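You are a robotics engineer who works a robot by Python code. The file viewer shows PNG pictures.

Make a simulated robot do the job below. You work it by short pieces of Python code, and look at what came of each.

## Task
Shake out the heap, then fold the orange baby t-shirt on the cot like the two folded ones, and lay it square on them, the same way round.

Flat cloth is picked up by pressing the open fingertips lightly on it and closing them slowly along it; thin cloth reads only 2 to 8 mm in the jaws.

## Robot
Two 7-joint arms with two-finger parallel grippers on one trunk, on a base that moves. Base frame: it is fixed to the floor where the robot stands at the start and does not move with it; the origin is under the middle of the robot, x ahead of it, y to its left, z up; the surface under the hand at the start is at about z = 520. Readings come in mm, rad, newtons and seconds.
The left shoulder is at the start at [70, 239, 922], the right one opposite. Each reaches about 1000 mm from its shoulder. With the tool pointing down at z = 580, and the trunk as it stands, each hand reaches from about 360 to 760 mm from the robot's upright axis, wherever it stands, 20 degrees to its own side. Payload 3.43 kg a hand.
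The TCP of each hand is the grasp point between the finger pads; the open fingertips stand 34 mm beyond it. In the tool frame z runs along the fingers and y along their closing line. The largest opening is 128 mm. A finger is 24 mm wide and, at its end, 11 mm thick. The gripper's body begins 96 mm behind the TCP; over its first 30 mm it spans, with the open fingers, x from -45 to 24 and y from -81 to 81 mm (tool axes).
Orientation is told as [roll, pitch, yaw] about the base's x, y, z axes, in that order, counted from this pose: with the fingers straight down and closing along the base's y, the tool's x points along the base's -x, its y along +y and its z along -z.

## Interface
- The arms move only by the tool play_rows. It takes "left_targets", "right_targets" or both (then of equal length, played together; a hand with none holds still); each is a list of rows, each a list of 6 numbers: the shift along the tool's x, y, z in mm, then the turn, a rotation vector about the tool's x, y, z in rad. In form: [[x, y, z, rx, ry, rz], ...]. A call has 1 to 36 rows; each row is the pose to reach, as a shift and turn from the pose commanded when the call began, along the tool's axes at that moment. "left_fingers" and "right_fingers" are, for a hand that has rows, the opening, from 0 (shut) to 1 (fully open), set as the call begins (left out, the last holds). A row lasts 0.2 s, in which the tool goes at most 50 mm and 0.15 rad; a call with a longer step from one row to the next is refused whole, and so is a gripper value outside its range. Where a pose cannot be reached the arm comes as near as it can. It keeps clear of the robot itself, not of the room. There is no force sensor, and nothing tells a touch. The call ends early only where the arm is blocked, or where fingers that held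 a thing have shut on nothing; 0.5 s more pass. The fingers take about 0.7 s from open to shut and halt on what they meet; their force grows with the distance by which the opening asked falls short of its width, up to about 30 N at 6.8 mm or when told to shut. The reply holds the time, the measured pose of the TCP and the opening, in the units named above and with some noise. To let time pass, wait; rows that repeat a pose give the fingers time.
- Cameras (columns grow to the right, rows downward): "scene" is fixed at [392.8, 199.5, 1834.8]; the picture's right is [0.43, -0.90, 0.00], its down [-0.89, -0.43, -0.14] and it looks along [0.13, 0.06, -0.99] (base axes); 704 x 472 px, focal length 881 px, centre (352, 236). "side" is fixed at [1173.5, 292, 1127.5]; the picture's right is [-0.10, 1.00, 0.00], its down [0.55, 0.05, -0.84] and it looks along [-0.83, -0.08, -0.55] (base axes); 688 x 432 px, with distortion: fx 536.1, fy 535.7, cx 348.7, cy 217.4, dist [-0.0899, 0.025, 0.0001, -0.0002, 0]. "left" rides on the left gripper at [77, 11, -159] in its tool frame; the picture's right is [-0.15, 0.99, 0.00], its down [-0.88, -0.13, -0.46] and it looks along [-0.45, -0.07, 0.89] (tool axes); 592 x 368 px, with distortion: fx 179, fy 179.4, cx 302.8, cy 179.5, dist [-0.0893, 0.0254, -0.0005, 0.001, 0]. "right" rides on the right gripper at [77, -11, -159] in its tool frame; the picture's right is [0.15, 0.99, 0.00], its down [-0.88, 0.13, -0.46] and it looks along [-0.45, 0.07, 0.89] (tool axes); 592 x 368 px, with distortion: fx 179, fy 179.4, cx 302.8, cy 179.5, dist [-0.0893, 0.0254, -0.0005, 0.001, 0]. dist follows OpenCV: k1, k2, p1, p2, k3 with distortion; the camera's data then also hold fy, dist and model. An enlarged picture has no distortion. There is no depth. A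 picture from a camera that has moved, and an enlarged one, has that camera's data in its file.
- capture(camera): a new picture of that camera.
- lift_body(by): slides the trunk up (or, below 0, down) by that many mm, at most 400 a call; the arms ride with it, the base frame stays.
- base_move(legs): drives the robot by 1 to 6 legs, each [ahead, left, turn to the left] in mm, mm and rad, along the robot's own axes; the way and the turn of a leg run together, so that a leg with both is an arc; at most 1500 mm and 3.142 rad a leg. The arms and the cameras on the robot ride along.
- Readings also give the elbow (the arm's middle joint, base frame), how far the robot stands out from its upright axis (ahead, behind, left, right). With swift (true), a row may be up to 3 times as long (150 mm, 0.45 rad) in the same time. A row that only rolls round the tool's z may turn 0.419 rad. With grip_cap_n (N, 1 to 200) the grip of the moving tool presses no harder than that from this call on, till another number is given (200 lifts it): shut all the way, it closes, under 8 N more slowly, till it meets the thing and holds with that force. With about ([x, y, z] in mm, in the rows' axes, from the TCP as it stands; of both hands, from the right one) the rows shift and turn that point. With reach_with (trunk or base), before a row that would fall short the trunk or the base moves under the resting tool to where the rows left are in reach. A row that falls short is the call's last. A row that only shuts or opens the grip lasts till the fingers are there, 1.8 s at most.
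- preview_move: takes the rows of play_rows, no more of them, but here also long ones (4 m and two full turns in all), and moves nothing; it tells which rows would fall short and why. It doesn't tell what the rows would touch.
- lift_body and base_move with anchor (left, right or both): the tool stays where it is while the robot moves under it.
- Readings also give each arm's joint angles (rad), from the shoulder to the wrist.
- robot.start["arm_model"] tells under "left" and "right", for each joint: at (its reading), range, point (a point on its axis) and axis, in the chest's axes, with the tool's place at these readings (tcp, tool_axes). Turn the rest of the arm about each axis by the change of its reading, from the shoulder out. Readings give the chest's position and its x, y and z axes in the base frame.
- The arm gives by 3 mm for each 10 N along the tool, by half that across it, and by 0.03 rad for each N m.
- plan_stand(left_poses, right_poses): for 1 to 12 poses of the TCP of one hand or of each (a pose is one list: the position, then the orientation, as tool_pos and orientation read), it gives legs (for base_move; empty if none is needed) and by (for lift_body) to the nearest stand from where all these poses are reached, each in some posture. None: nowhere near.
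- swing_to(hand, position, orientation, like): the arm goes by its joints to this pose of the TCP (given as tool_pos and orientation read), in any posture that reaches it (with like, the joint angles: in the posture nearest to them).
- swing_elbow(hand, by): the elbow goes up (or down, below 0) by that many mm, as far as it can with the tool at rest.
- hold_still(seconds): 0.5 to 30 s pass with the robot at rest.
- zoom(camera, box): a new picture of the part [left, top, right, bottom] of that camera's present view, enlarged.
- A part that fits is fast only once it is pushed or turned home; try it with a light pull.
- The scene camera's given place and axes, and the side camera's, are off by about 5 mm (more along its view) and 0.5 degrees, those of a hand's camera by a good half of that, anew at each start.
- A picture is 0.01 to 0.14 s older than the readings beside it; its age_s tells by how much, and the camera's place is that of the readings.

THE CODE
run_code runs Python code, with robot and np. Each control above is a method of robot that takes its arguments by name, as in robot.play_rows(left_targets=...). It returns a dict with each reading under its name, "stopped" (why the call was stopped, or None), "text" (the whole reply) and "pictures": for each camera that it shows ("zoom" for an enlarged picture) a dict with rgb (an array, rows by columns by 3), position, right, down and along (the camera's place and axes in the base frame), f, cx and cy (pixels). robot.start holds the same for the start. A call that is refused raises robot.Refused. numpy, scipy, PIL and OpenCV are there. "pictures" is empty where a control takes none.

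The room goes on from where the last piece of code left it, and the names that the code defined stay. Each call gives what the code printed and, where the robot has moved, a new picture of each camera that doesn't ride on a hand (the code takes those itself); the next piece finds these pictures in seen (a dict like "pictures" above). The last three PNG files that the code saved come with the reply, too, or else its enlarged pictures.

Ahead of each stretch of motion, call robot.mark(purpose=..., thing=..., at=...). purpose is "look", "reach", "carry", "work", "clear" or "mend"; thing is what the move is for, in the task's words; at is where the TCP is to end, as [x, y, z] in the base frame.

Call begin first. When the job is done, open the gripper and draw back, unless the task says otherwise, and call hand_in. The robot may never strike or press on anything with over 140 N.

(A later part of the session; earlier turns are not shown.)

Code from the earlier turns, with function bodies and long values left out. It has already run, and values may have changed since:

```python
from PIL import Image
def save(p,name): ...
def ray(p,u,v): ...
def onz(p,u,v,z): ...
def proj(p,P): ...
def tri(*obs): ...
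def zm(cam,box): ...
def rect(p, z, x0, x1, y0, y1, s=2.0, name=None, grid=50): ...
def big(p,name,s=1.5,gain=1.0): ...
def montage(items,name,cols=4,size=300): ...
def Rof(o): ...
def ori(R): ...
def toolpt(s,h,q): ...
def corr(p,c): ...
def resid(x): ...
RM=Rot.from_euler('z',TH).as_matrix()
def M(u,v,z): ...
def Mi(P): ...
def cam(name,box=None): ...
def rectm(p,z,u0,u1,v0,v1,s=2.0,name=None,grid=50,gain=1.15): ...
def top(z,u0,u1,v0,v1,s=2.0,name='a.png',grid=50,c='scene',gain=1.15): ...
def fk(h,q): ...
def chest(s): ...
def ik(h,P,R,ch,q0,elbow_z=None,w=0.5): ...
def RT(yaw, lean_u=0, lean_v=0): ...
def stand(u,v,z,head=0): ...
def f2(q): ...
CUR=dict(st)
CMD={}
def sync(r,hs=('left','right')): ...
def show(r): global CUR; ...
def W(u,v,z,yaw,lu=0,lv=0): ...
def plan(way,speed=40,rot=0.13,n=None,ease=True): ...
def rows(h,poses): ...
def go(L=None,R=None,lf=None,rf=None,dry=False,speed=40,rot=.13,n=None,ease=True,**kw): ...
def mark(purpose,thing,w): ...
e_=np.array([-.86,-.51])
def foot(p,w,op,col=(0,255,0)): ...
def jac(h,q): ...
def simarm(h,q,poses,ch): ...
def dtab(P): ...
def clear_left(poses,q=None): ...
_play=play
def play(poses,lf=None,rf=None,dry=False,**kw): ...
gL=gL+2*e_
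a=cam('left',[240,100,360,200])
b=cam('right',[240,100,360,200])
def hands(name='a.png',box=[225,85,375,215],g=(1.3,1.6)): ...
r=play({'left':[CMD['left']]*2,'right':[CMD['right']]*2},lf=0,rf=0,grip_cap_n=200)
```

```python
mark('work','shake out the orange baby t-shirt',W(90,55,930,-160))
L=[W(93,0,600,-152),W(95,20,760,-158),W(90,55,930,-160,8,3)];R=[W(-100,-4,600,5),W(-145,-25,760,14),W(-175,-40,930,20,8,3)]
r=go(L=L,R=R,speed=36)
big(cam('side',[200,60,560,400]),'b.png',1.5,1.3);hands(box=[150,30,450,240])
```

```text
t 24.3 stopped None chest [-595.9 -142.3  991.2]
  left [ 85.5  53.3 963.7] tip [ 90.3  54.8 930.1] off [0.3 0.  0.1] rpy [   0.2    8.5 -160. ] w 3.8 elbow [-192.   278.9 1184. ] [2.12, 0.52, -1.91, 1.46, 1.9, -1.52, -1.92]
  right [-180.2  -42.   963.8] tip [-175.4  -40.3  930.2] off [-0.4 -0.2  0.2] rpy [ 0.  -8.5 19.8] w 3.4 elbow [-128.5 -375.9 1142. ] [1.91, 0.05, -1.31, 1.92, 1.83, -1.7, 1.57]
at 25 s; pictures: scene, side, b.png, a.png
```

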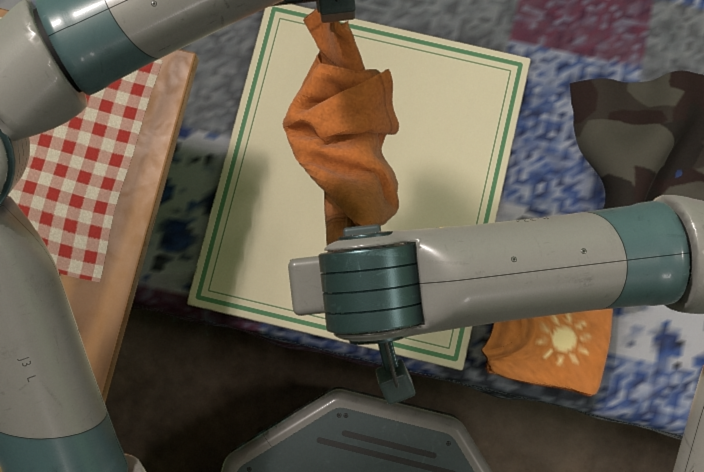

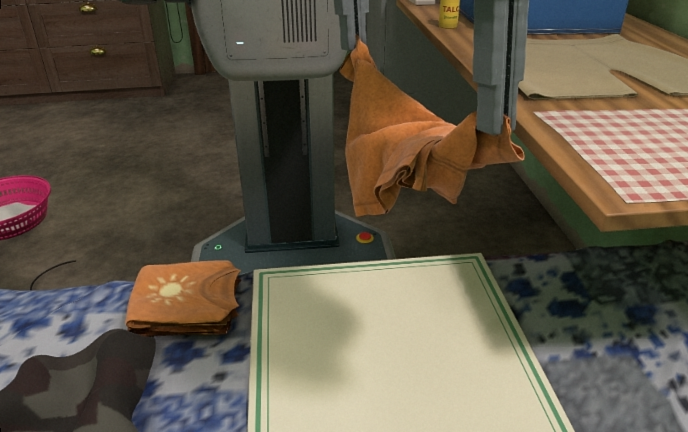

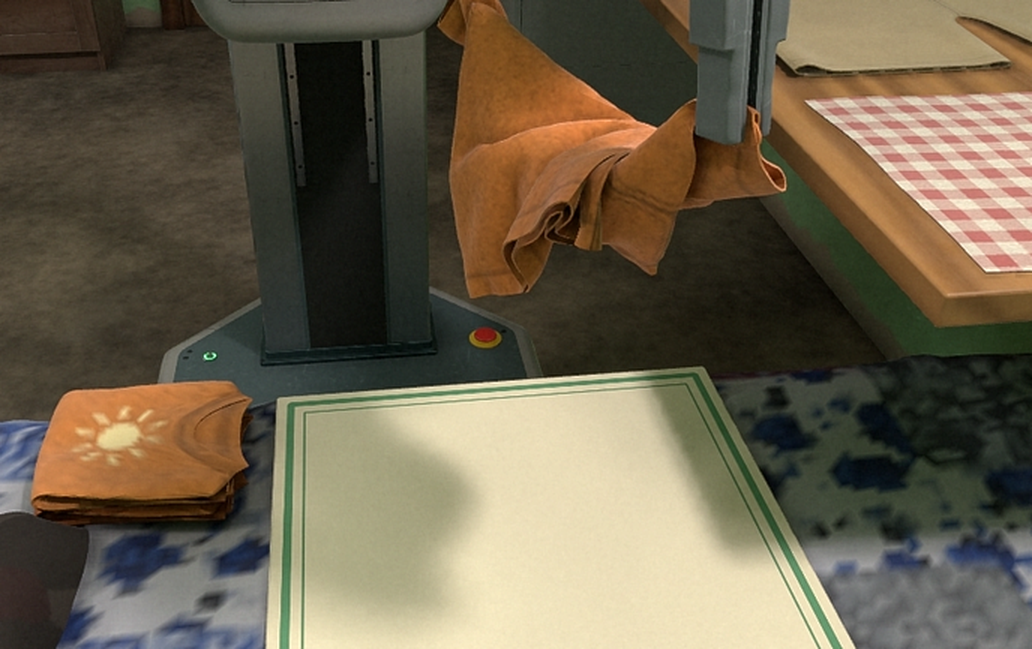

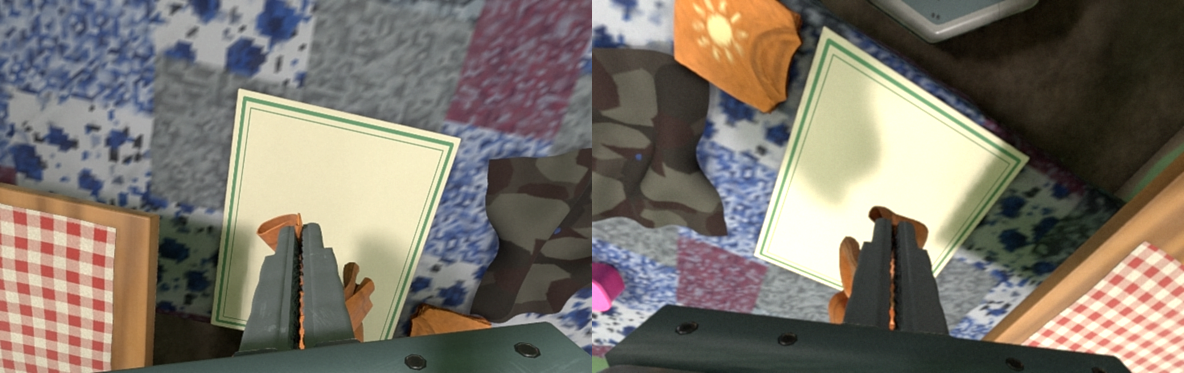

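```python
za=cam('scene',[220,0,460,260]);big(za,'a.png',1.9,1.3)
zb=cam('side',[330,30,540,230]);big(zb,'b.png',2.0,1.4)
```

```text
at 25 s; pictures: a.png, b.png
```

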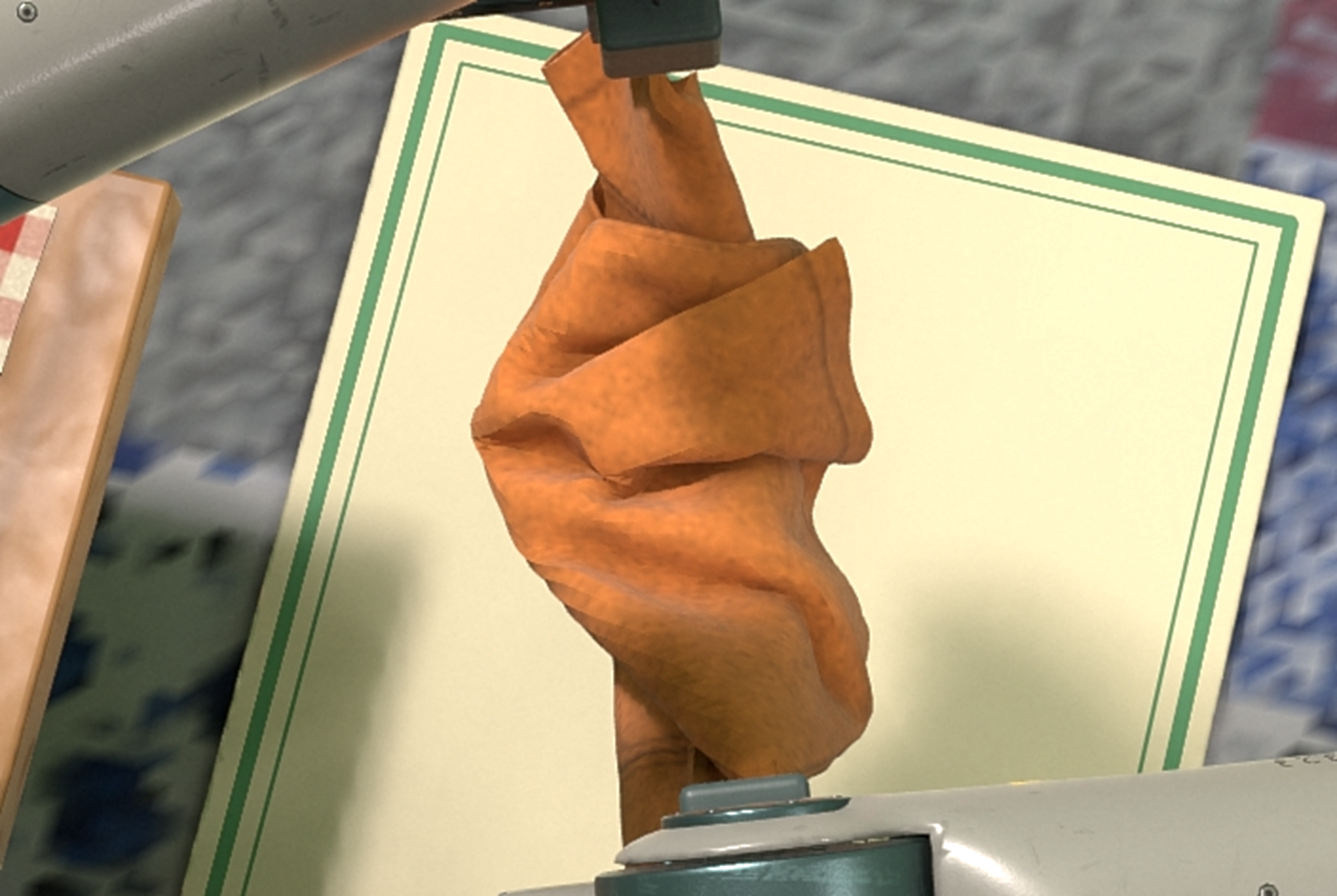

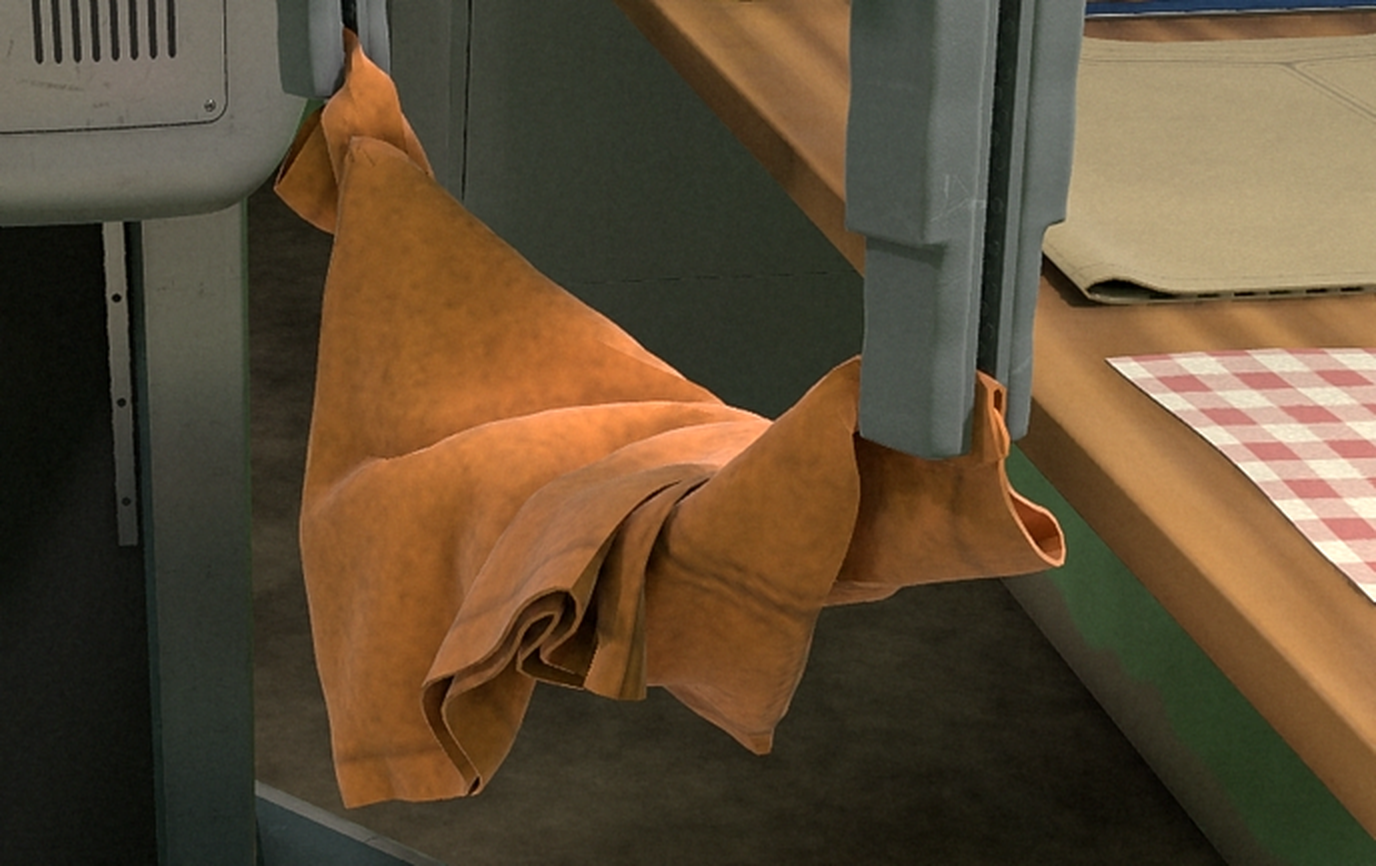

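```python
def pair(cu,cv,z,ang,d,lu=8,lv=0):
    a=np.radians(ang);e=np.array([np.cos(a),np.sin(a)]);n=np.array([-e[1],e[0]]);l=lu*e+lv*n
    c=np.array([cu,cv])
    return W(*(c+e*d/2),z,ang-180,*l),W(*(c-e*d/2),z,ang,*l)
up=pair(-50,-15,965,18,320,8,0);dn=pair(-30,-75,850,18,320,8,-10)
pl=plan({'left':[up[0]],'right':[up[1]]},n=3)
seq=[dn,dn,up,up,dn,dn,up,up]
pl['left']+=[s[0] for s in seq];pl['right']+=[s[1] for s in seq]
r=play(pl,swift=True)
big(cam('side',[200,0,560,340]),'b.png',1.5,1.3);big(cam('scene',[220,0,500,300]),'a.png',1.5,1.3)
```

```text
t 27.5 stopped None chest [-595.8 -142.7  990.3]
  left [ 98.1  32.7 998.8] tip [102.5  34.  965.1] off [ 0.4 -0.3  0.1] rpy [   0.2    7.8 -162. ] w 3.8 elbow [-186.1  249.  1198. ] [2.14, 0.44, -1.9, 1.33, 1.96, -1.57, -2.0]
  right [-207.2  -65.7  999. ] tip [-202.8  -64.5  965.3] off [-0.6  0.2  0.3] rpy [-0.3 -7.8 17.8] w 3.4 elbow [-139.7 -389.8 1168. ] [1.97, 0.09, -1.25, 1.96, 1.94, -1.74, 1.64]
at 29 s; pictures: scene, side, b.png, a.png
```

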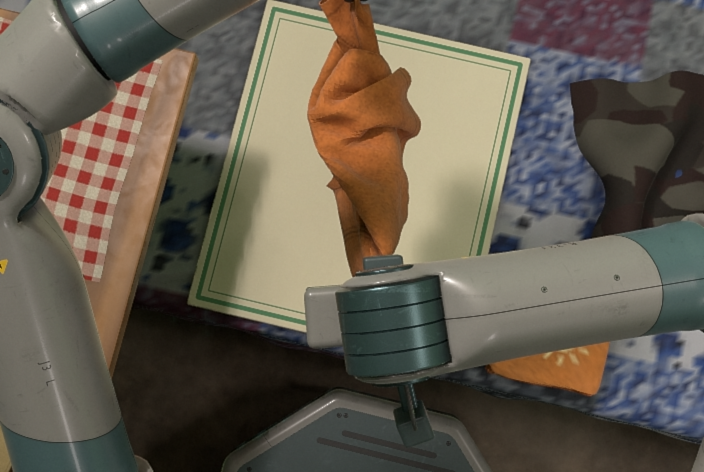

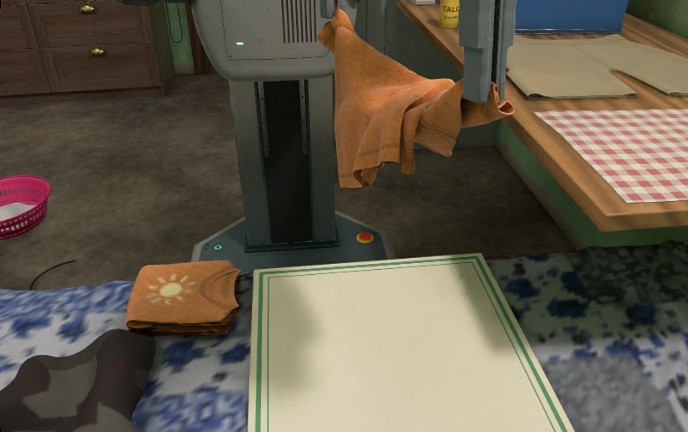

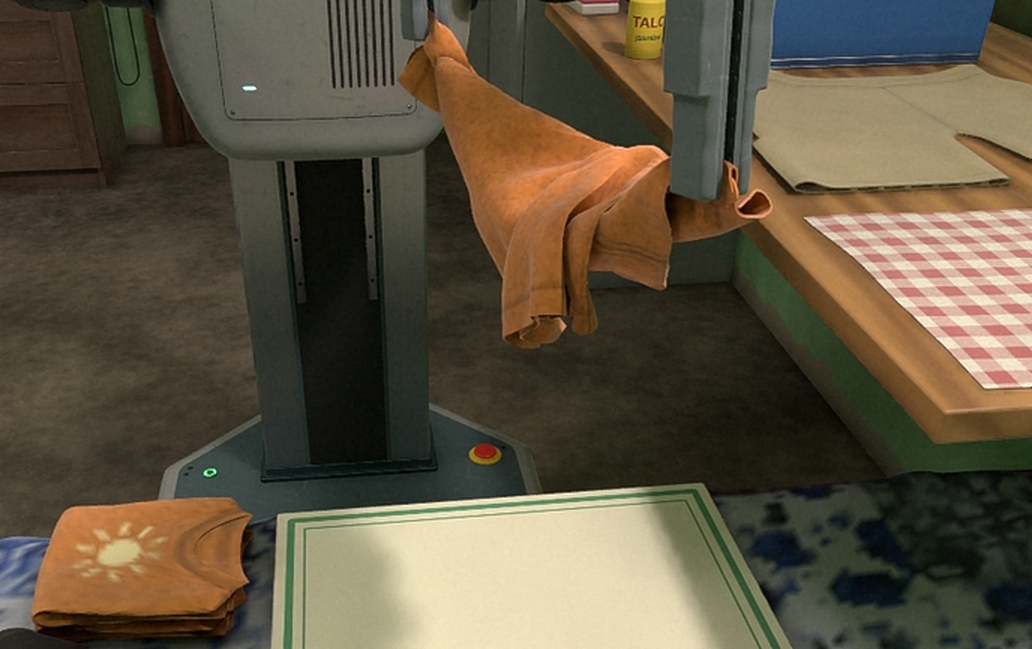

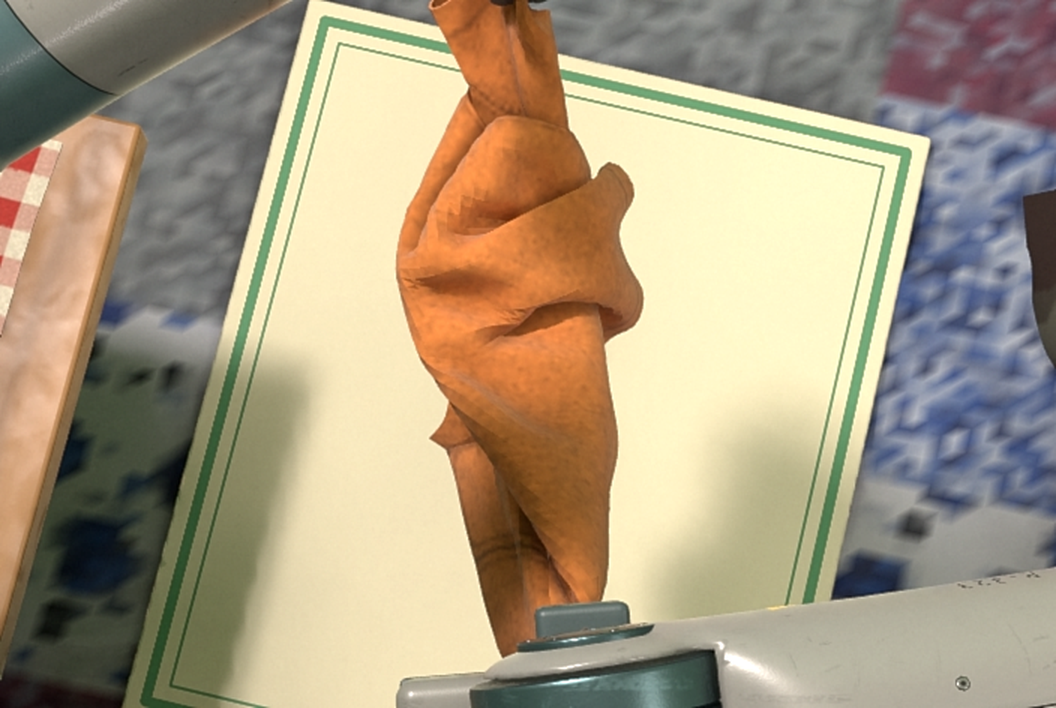

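```python
za=cam('scene',[290,120,440,280]);big(za,'a.png',1.7,1.5)
zb=cam('side',[310,0,530,200]);big(zb,'b.png',2.0,1.5)
hands('c.png',box=[225,100,395,240])
```

```text
at 31 s; pictures: a.png, b.png, c.png
```

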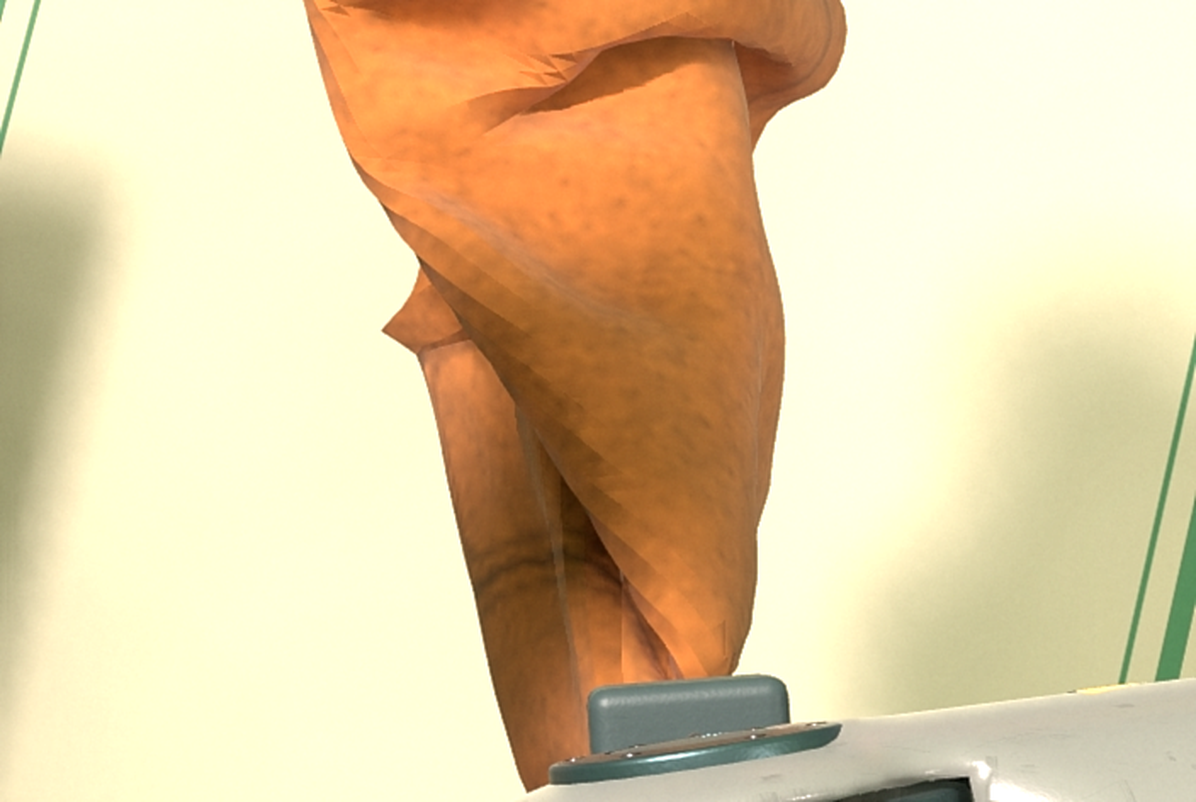

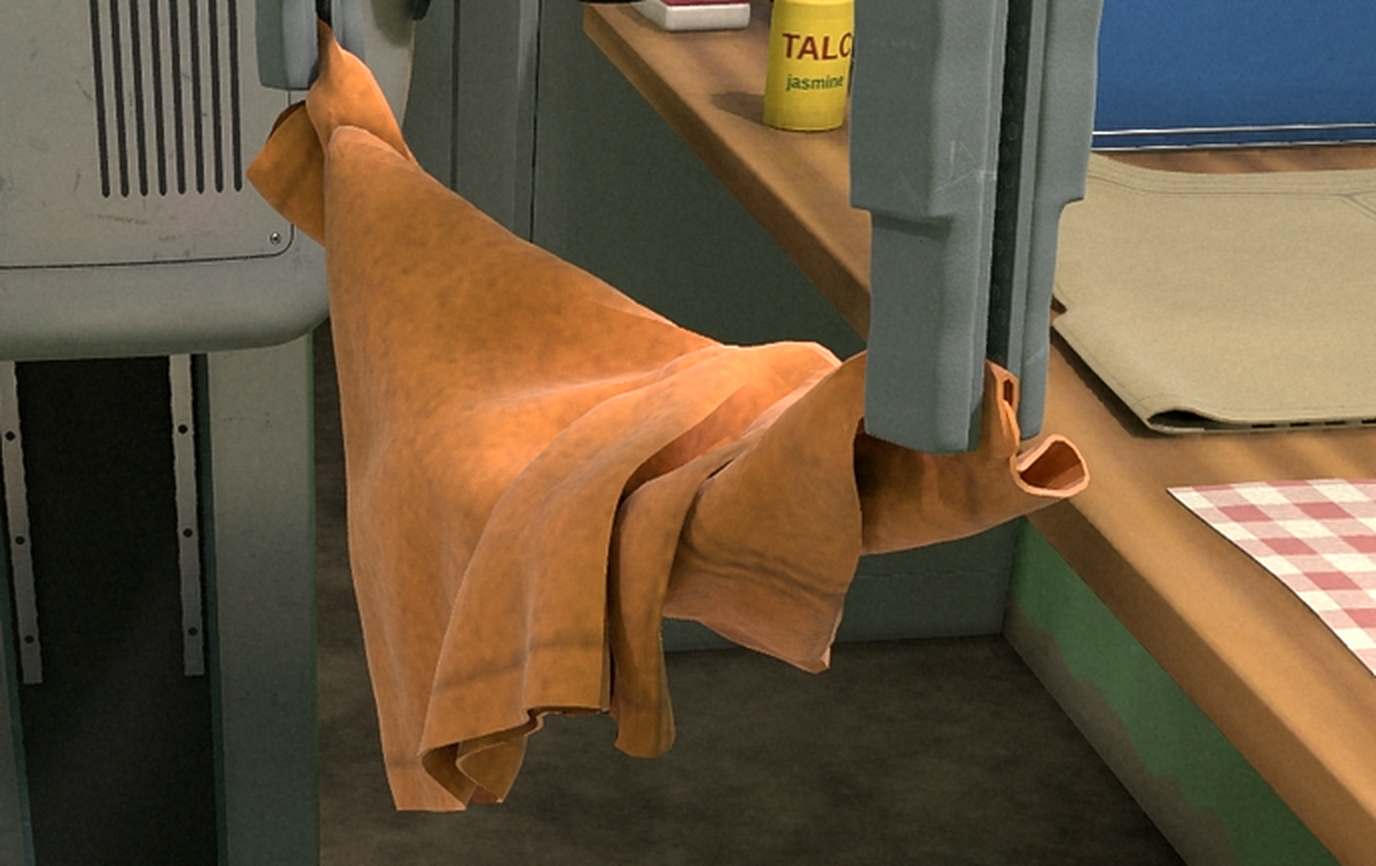

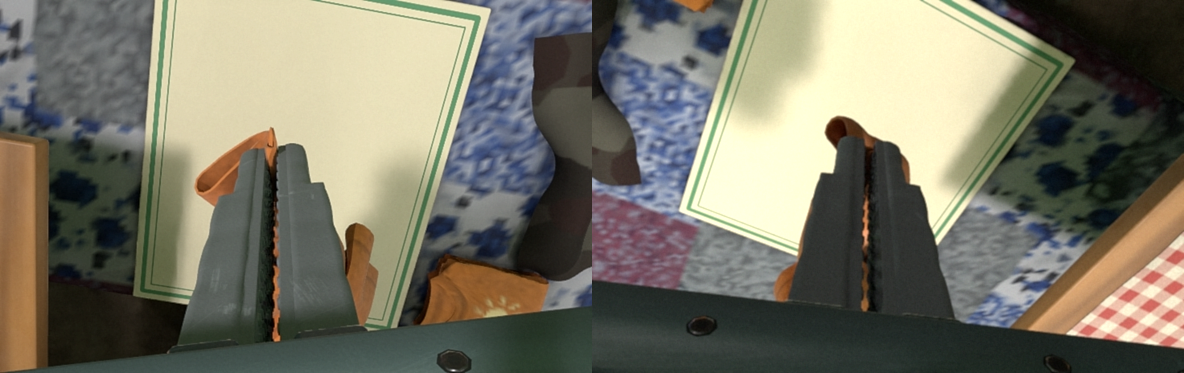

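```python
mark('mend','untwist the orange baby t-shirt',W(-170,-200,830,18))
r=go(L=[W(60,20,975,-162,6,2)],R=[W(-170,-200,830,18)],rf=48,n=8)
big(cam('side',[250,0,600,400]),'b.png',2,1.4)
```

```text
t 32.8 stopped None chest [-596.  -143.   990.6]
  left [  56.3   18.5 1008.9] tip [ 59.9  19.6 975.1] off [-0.1 -0.3  0.1] rpy [   0.1    6.3 -162. ] w 3.8 elbow [-199.1  260.  1211. ] [2.18, 0.47, -1.88, 1.46, 2.0, -1.58, -1.91]
  right [-171.2 -200.9  864.2] tip [-171.1 -200.9  830.2] off [-1.2 -0.9  0.2] rpy [-0.1 -0.1 18. ] w 47.9 elbow [-132.2 -531.5 1050. ] [1.7, 0.43, -1.37, 2.2, 1.81, -1.7, 1.48]
at 33 s; pictures: scene, side, b.png
```

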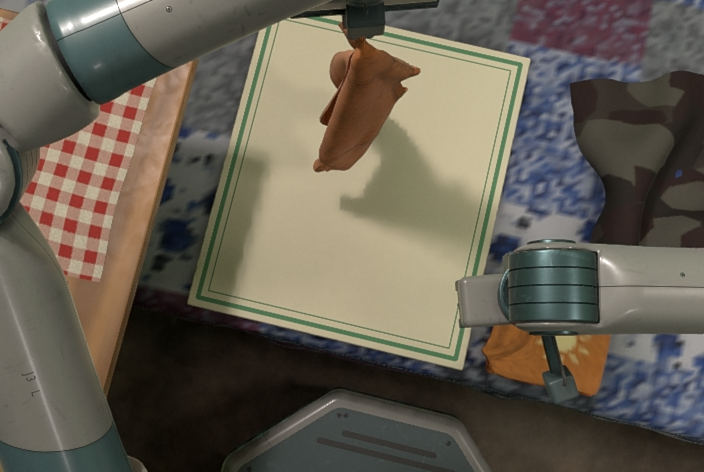

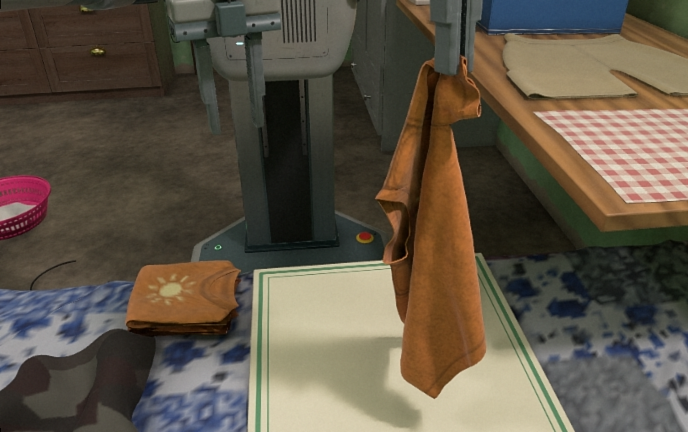

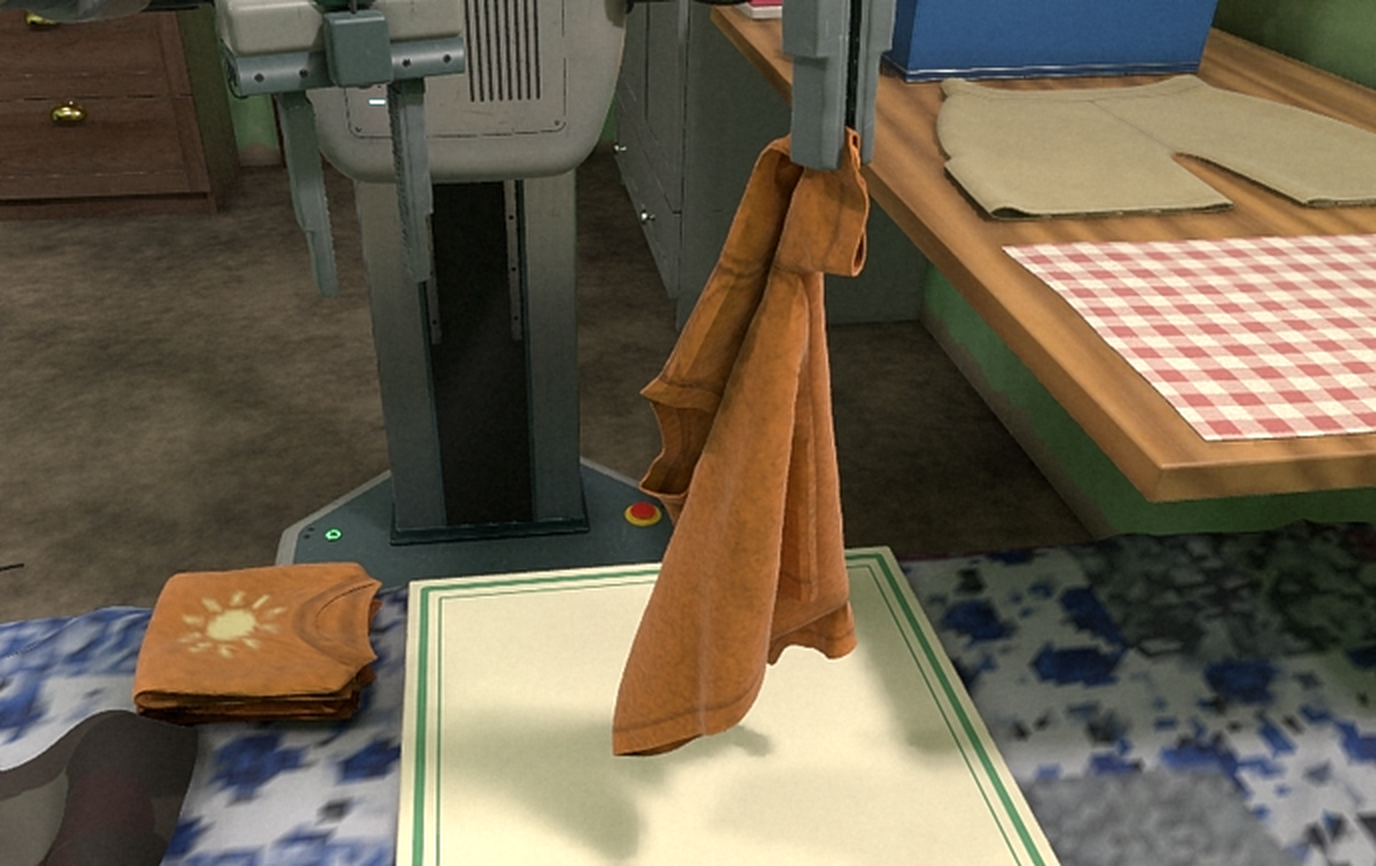

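```python
import time
time.sleep(2.5)
zb=cam('side',[340,40,520,410]);big(zb,'b.png',2.2,1.5)
za=cam('scene',[280,20,460,200]);big(za,'a.png',1.7,1.5)
zc=cam('right');big(zc,'c.png',2,1.3)
```

```text
at 39 s; pictures: b.png, a.png, c.png
```

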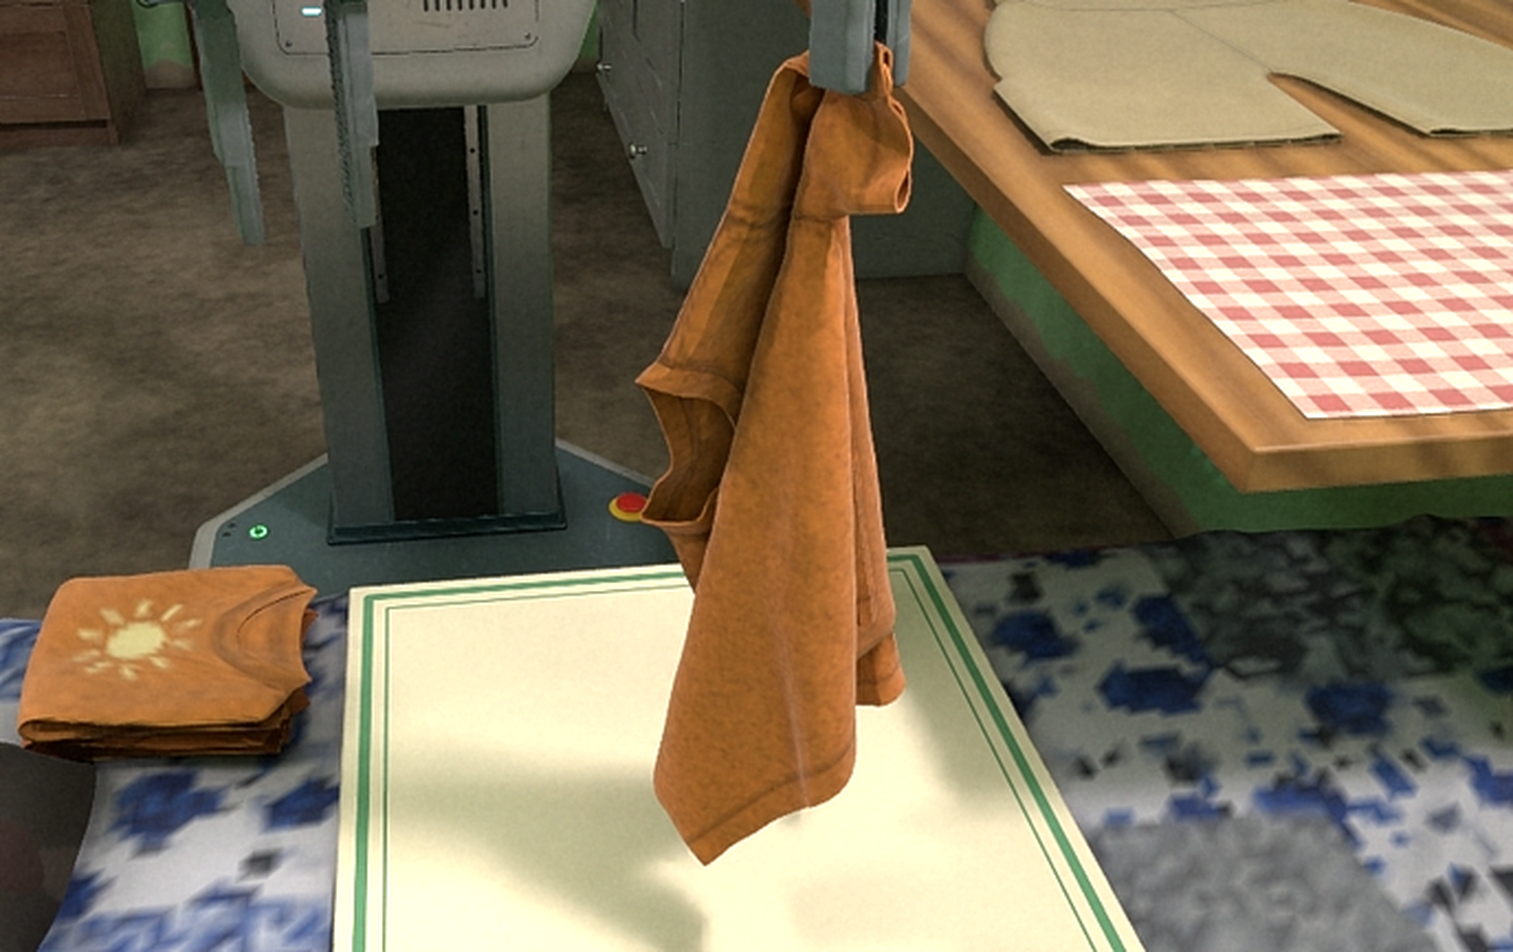

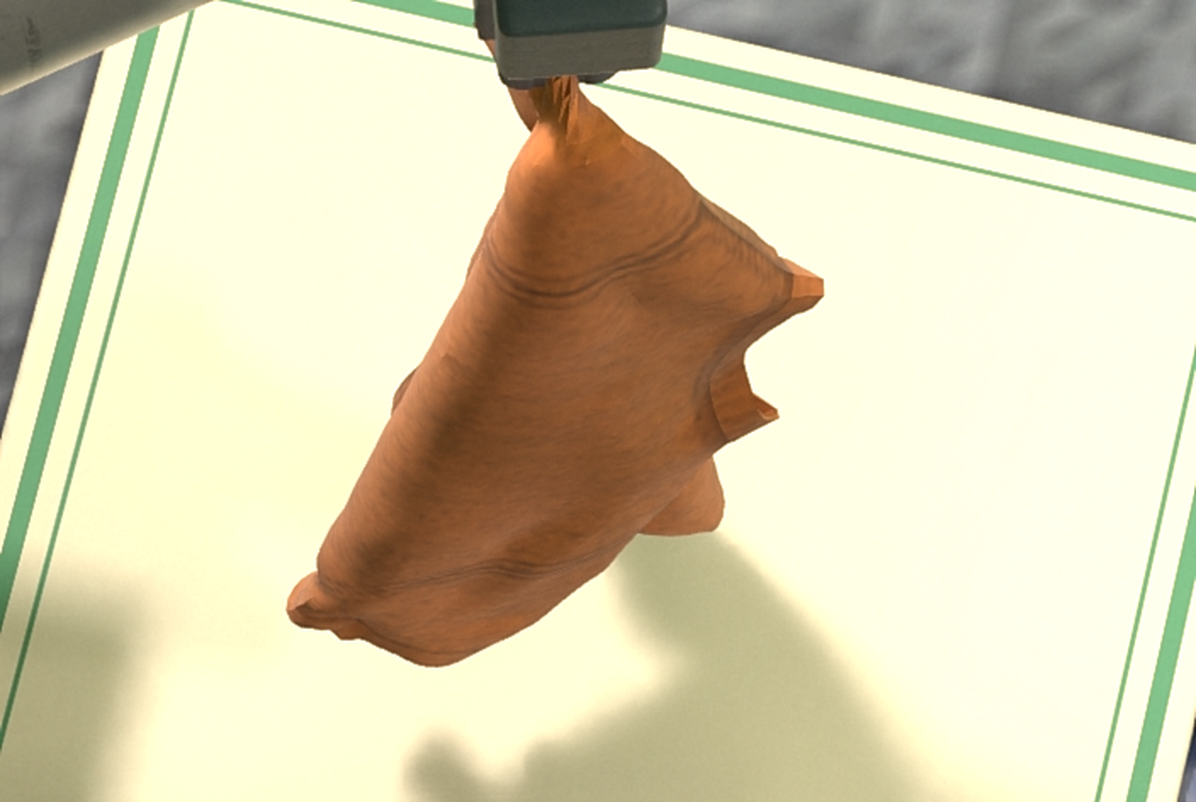

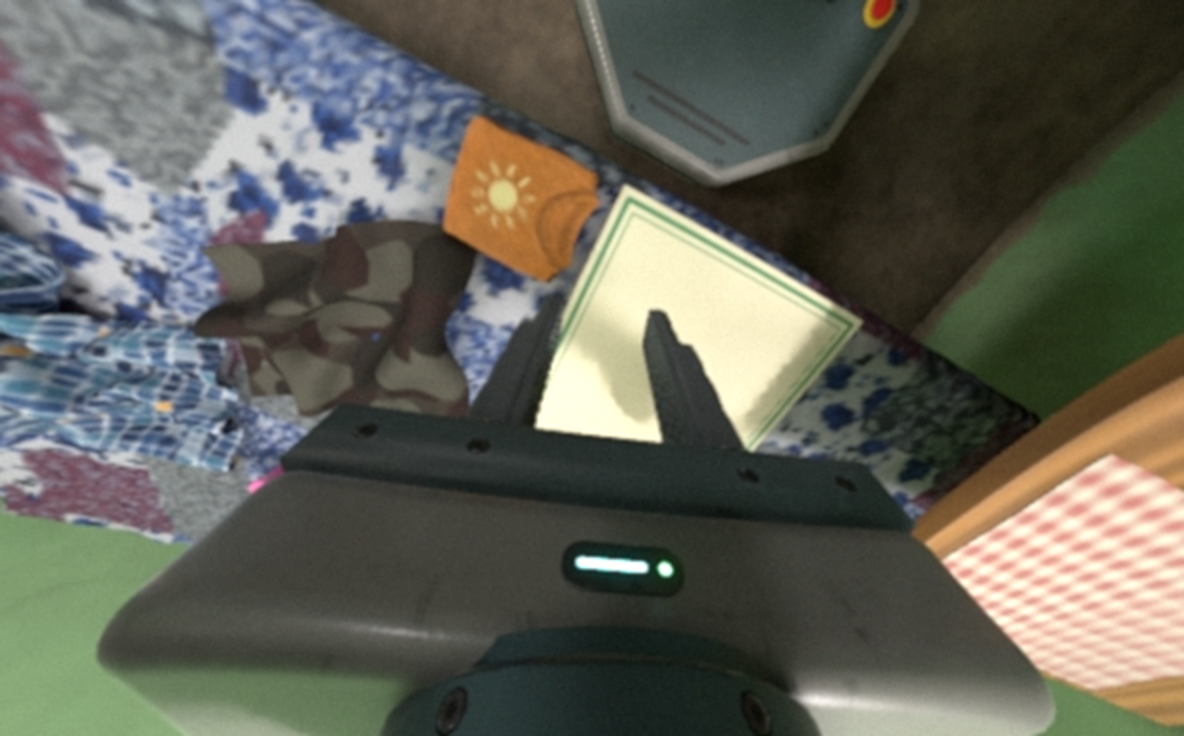

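```python
A_=lambda u,v:(za,u/1.7,v/1.7);B_=lambda u,v:(zb,u/2.2,v/2.2)
for n,a_,b_ in[('neck1',(823,288),(636,381)),('neck2',(778,415),(641,519)),('seam1',(700,203),(729,205)),('rib2',(728,441),(664,531)),('hem corner',(722,510),(654,780))]:
    P,e=tri(A_(*a_),B_(*b_));print(n,Mi(P),e)
N2=tri(A_(728,441),B_(664,531))[0]
# points of the lower top edge along their scene rays
for n,px in[('seam2',(600,573)),('cuff2',(440,665)),('cuffb',(290,605))]:
    for z in(720,690,660,630,600,570):
        P=onz(*A_(*px),z);print(n,Mi(P),'d from rib %.0f'%np.linalg.norm(P-N2),proj(zb,P)[0]*2.2)
print('edge',[Mi(tri(A_(*a_),B_(695,590))[0]).round().tolist()+tri(A_(*a_),B_(695,590))[1] for a_ in[(700,470),(670,505),(640,535),(600,573)]])
```

```text
neck1 [ 54.4 -54.8 856.3] [1.4, 1.4]
neck2 [ 41.8 -50.  779.1] [0.8, 0.8]
seam1 [ 45.3 -20.4 925.4] [0.3, 0.3]
rib2 [ 34.9 -38.1 766.6] [1.0, 1.0]
hem corner [ 52.3 -40.4 627.4] [2.4, 2.4]
seam2 [  1.3  -9.1 720. ] d from rib 64 [710.6 562.8]
seam2 [  8.6  -7.9 690. ] d from rib 86 [713.  619.6]
seam2 [ 16.   -6.6 660. ] d from rib 113 [715.3 674.6]
seam2 [ 23.3  -5.4 630. ] d from rib 141 [717.5 727.9]
seam2 [ 30.6  -4.1 600. ] d from rib 170 [719.6 779.7]
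seam2 [ 38.   -2.9 570. ] d from rib 200 [721.7 829.9]
cuff2 [-36.   29.7 720. ] d from rib 109 [771.2 513. ]
cuff2 [-29.7  32.  690. ] d from rib 122 [774.  566.4]
cuff2 [-23.4  34.3 660. ] d from rib 141 [776.8 618.1]
cuff2 [-17.   36.6 630. ] d from rib 164 [779.5 668.1]
cuff2 [-10.7  38.9 600. ] d from rib 189 [782.1 716.6]
cuff2 [ -4.4  41.2 570. ] d from rib 216 [784.6 763.7]
cuffb [-28.8  76.3 720. ] d from rib 139 [863.4 515. ]
cuffb [-22.3  79.8 690. ] d from rib 152 [867.2 568.5]
cuffb [-15.7  83.4 660. ] d from rib 169 [870.9 620.3]
cuffb [ -9.2  86.9 630. ] d from rib 190 [874.5 670.5]
cuffb [ -2.7  90.5 600. ] d from rib 214 [877.9 719.1]
cuffb [  3.8  94.  570. ] d from rib 239 [881.3 766.3]
edge [[35.0, -27.0, 732.0, 3.5, 3.5], [25.0, -23.0, 723.0, 1.5, 1.5], [16.0, -19.0, 716.0, 0.9, 0.9], [4.0, -13.0, 706.0, 4.1, 4.1]]
at 39 s; pictures: none, as the robot has not moved
```

```python
def WF(tip,f,x):
    f=np.array(f,float);f/=np.linalg.norm(f);x=np.array(x,float);x-=f*(x@f);x/=np.linalg.norm(x)
    R=RM@np.stack([x,np.cross(f,x),f],1);return (M(*tip)-34*R[:,2],R)
fdir=np.array([-.26,.966,0]);xdir=np.array([-.2,0,-1])
E=np.array([16,-20,727.])
pre=WF(E-55*fdir,fdir,xdir)
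mid=W(-60,-170,770,65,0,45)
pl=plan({'right':[mid,pre]})
o=simarm('right',CUR['right_joint angles'],pl['right'],chest(CUR))
for q,pts in o[::3]+[o[-1]]: print(f2(q),Mi(pts[3]),Mi(pts[5]))
play(pl,dry=True);
```

```text
[1.68, 0.44, -1.37, 2.19, 1.79, -1.69, 1.43] [-132.2 -539.1 1041.9] [-169.3 -207.6 1097.7]
[1.57, 0.58, -1.3, 2.24, 1.64, -1.56, 1.11] [-154.  -592.7  996.9] [-155.5 -263.1 1072.9]
[1.41, 0.69, -1.24, 2.2, 1.56, -1.35, 0.7] [-183.8 -635.1  945.2] [-125.1 -313.7 1032.6]
[1.25, 0.74, -1.18, 2.08, 1.63, -1.15, 0.21] [-207.5 -652.8  897.2] [ -79.3 -351.3  980.9]
[1.07, 0.72, -1.08, 1.88, 1.84, -1.0, -0.31] [-223.5 -645.4  839.9] [ -26.9 -379.2  909.4]
[0.9, 0.56, -0.95, 1.59, 2.1, -1.04, -0.84] [-223.  -591.6  772.4] [  32.5 -375.4  821.5]
[0.85, 0.33, -0.84, 1.18, 2.29, -1.26, -1.27] [-205.4 -500.1  733.6] [  92.6 -340.3  737.6]
[0.85, 0.29, -0.83, 1.12, 2.31, -1.3, -1.32] [-201.6 -485.8  732.3] [ 100.5 -333.8  727. ]
preview 20 rows: every row is in reach
at 39 s; pictures: scene, side
```

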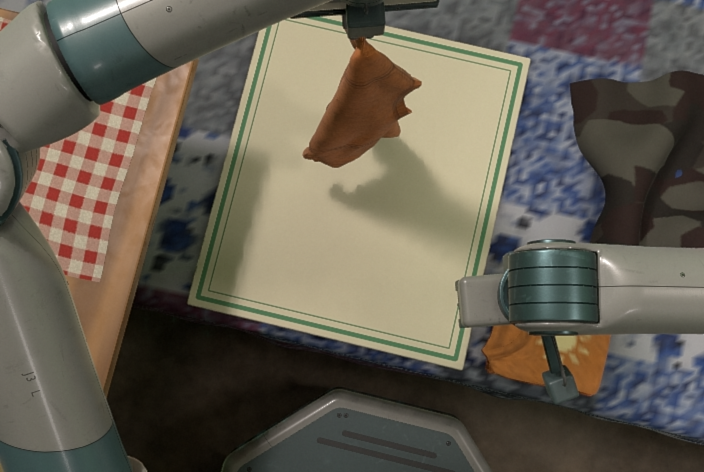

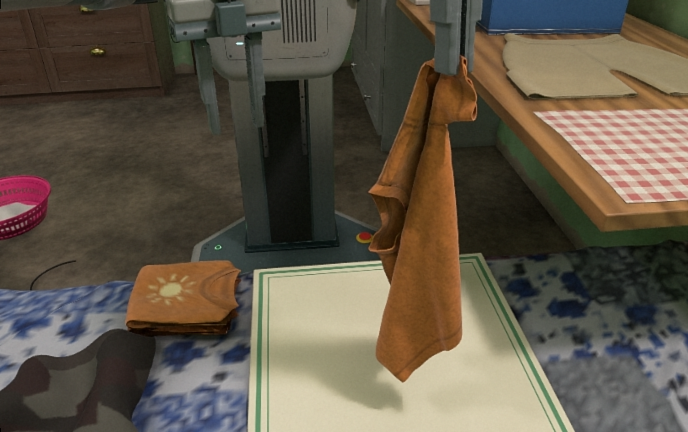

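```python
mark('reach','shoulder of the orange baby t-shirt',WF(E+24*fdir,fdir,xdir))
r=play(pl,rf=44)
zc=cam('right',[190,20,410,230]);big(zc,'c.png',2,1.5)
zb=cam('side',[320,160,480,390]);big(zb,'b.png',1.8,1.5)
za=cam('scene',[290,40,470,200]);big(za,'a.png',1.7,1.5)
```

```text
t 43.2 stopped None chest [-595.7 -143.2  990.6]
  left [  56.5   18.2 1009. ] tip [ 60.1  19.3 975.2] off [ 0.  -0.7  0.2] rpy [   0.1    6.4 -162. ] w 3.8 elbow [-199.1  260.  1212. ] [2.18, 0.47, -1.88, 1.46, 2.0, -1.58, -1.91]
  right [  38.6 -106.8  727.5] tip [ 29.8 -73.9 727.5] off [-0.5 -0.8  0.5] rpy [ 90.  -79.2  15. ] w 43.7 elbow [-206.3 -486.   729. ] [0.84, 0.3, -0.8, 1.14, 2.29, -1.3, -1.31]
at 43 s; pictures: scene, side, c.png, b.png, a.png
```

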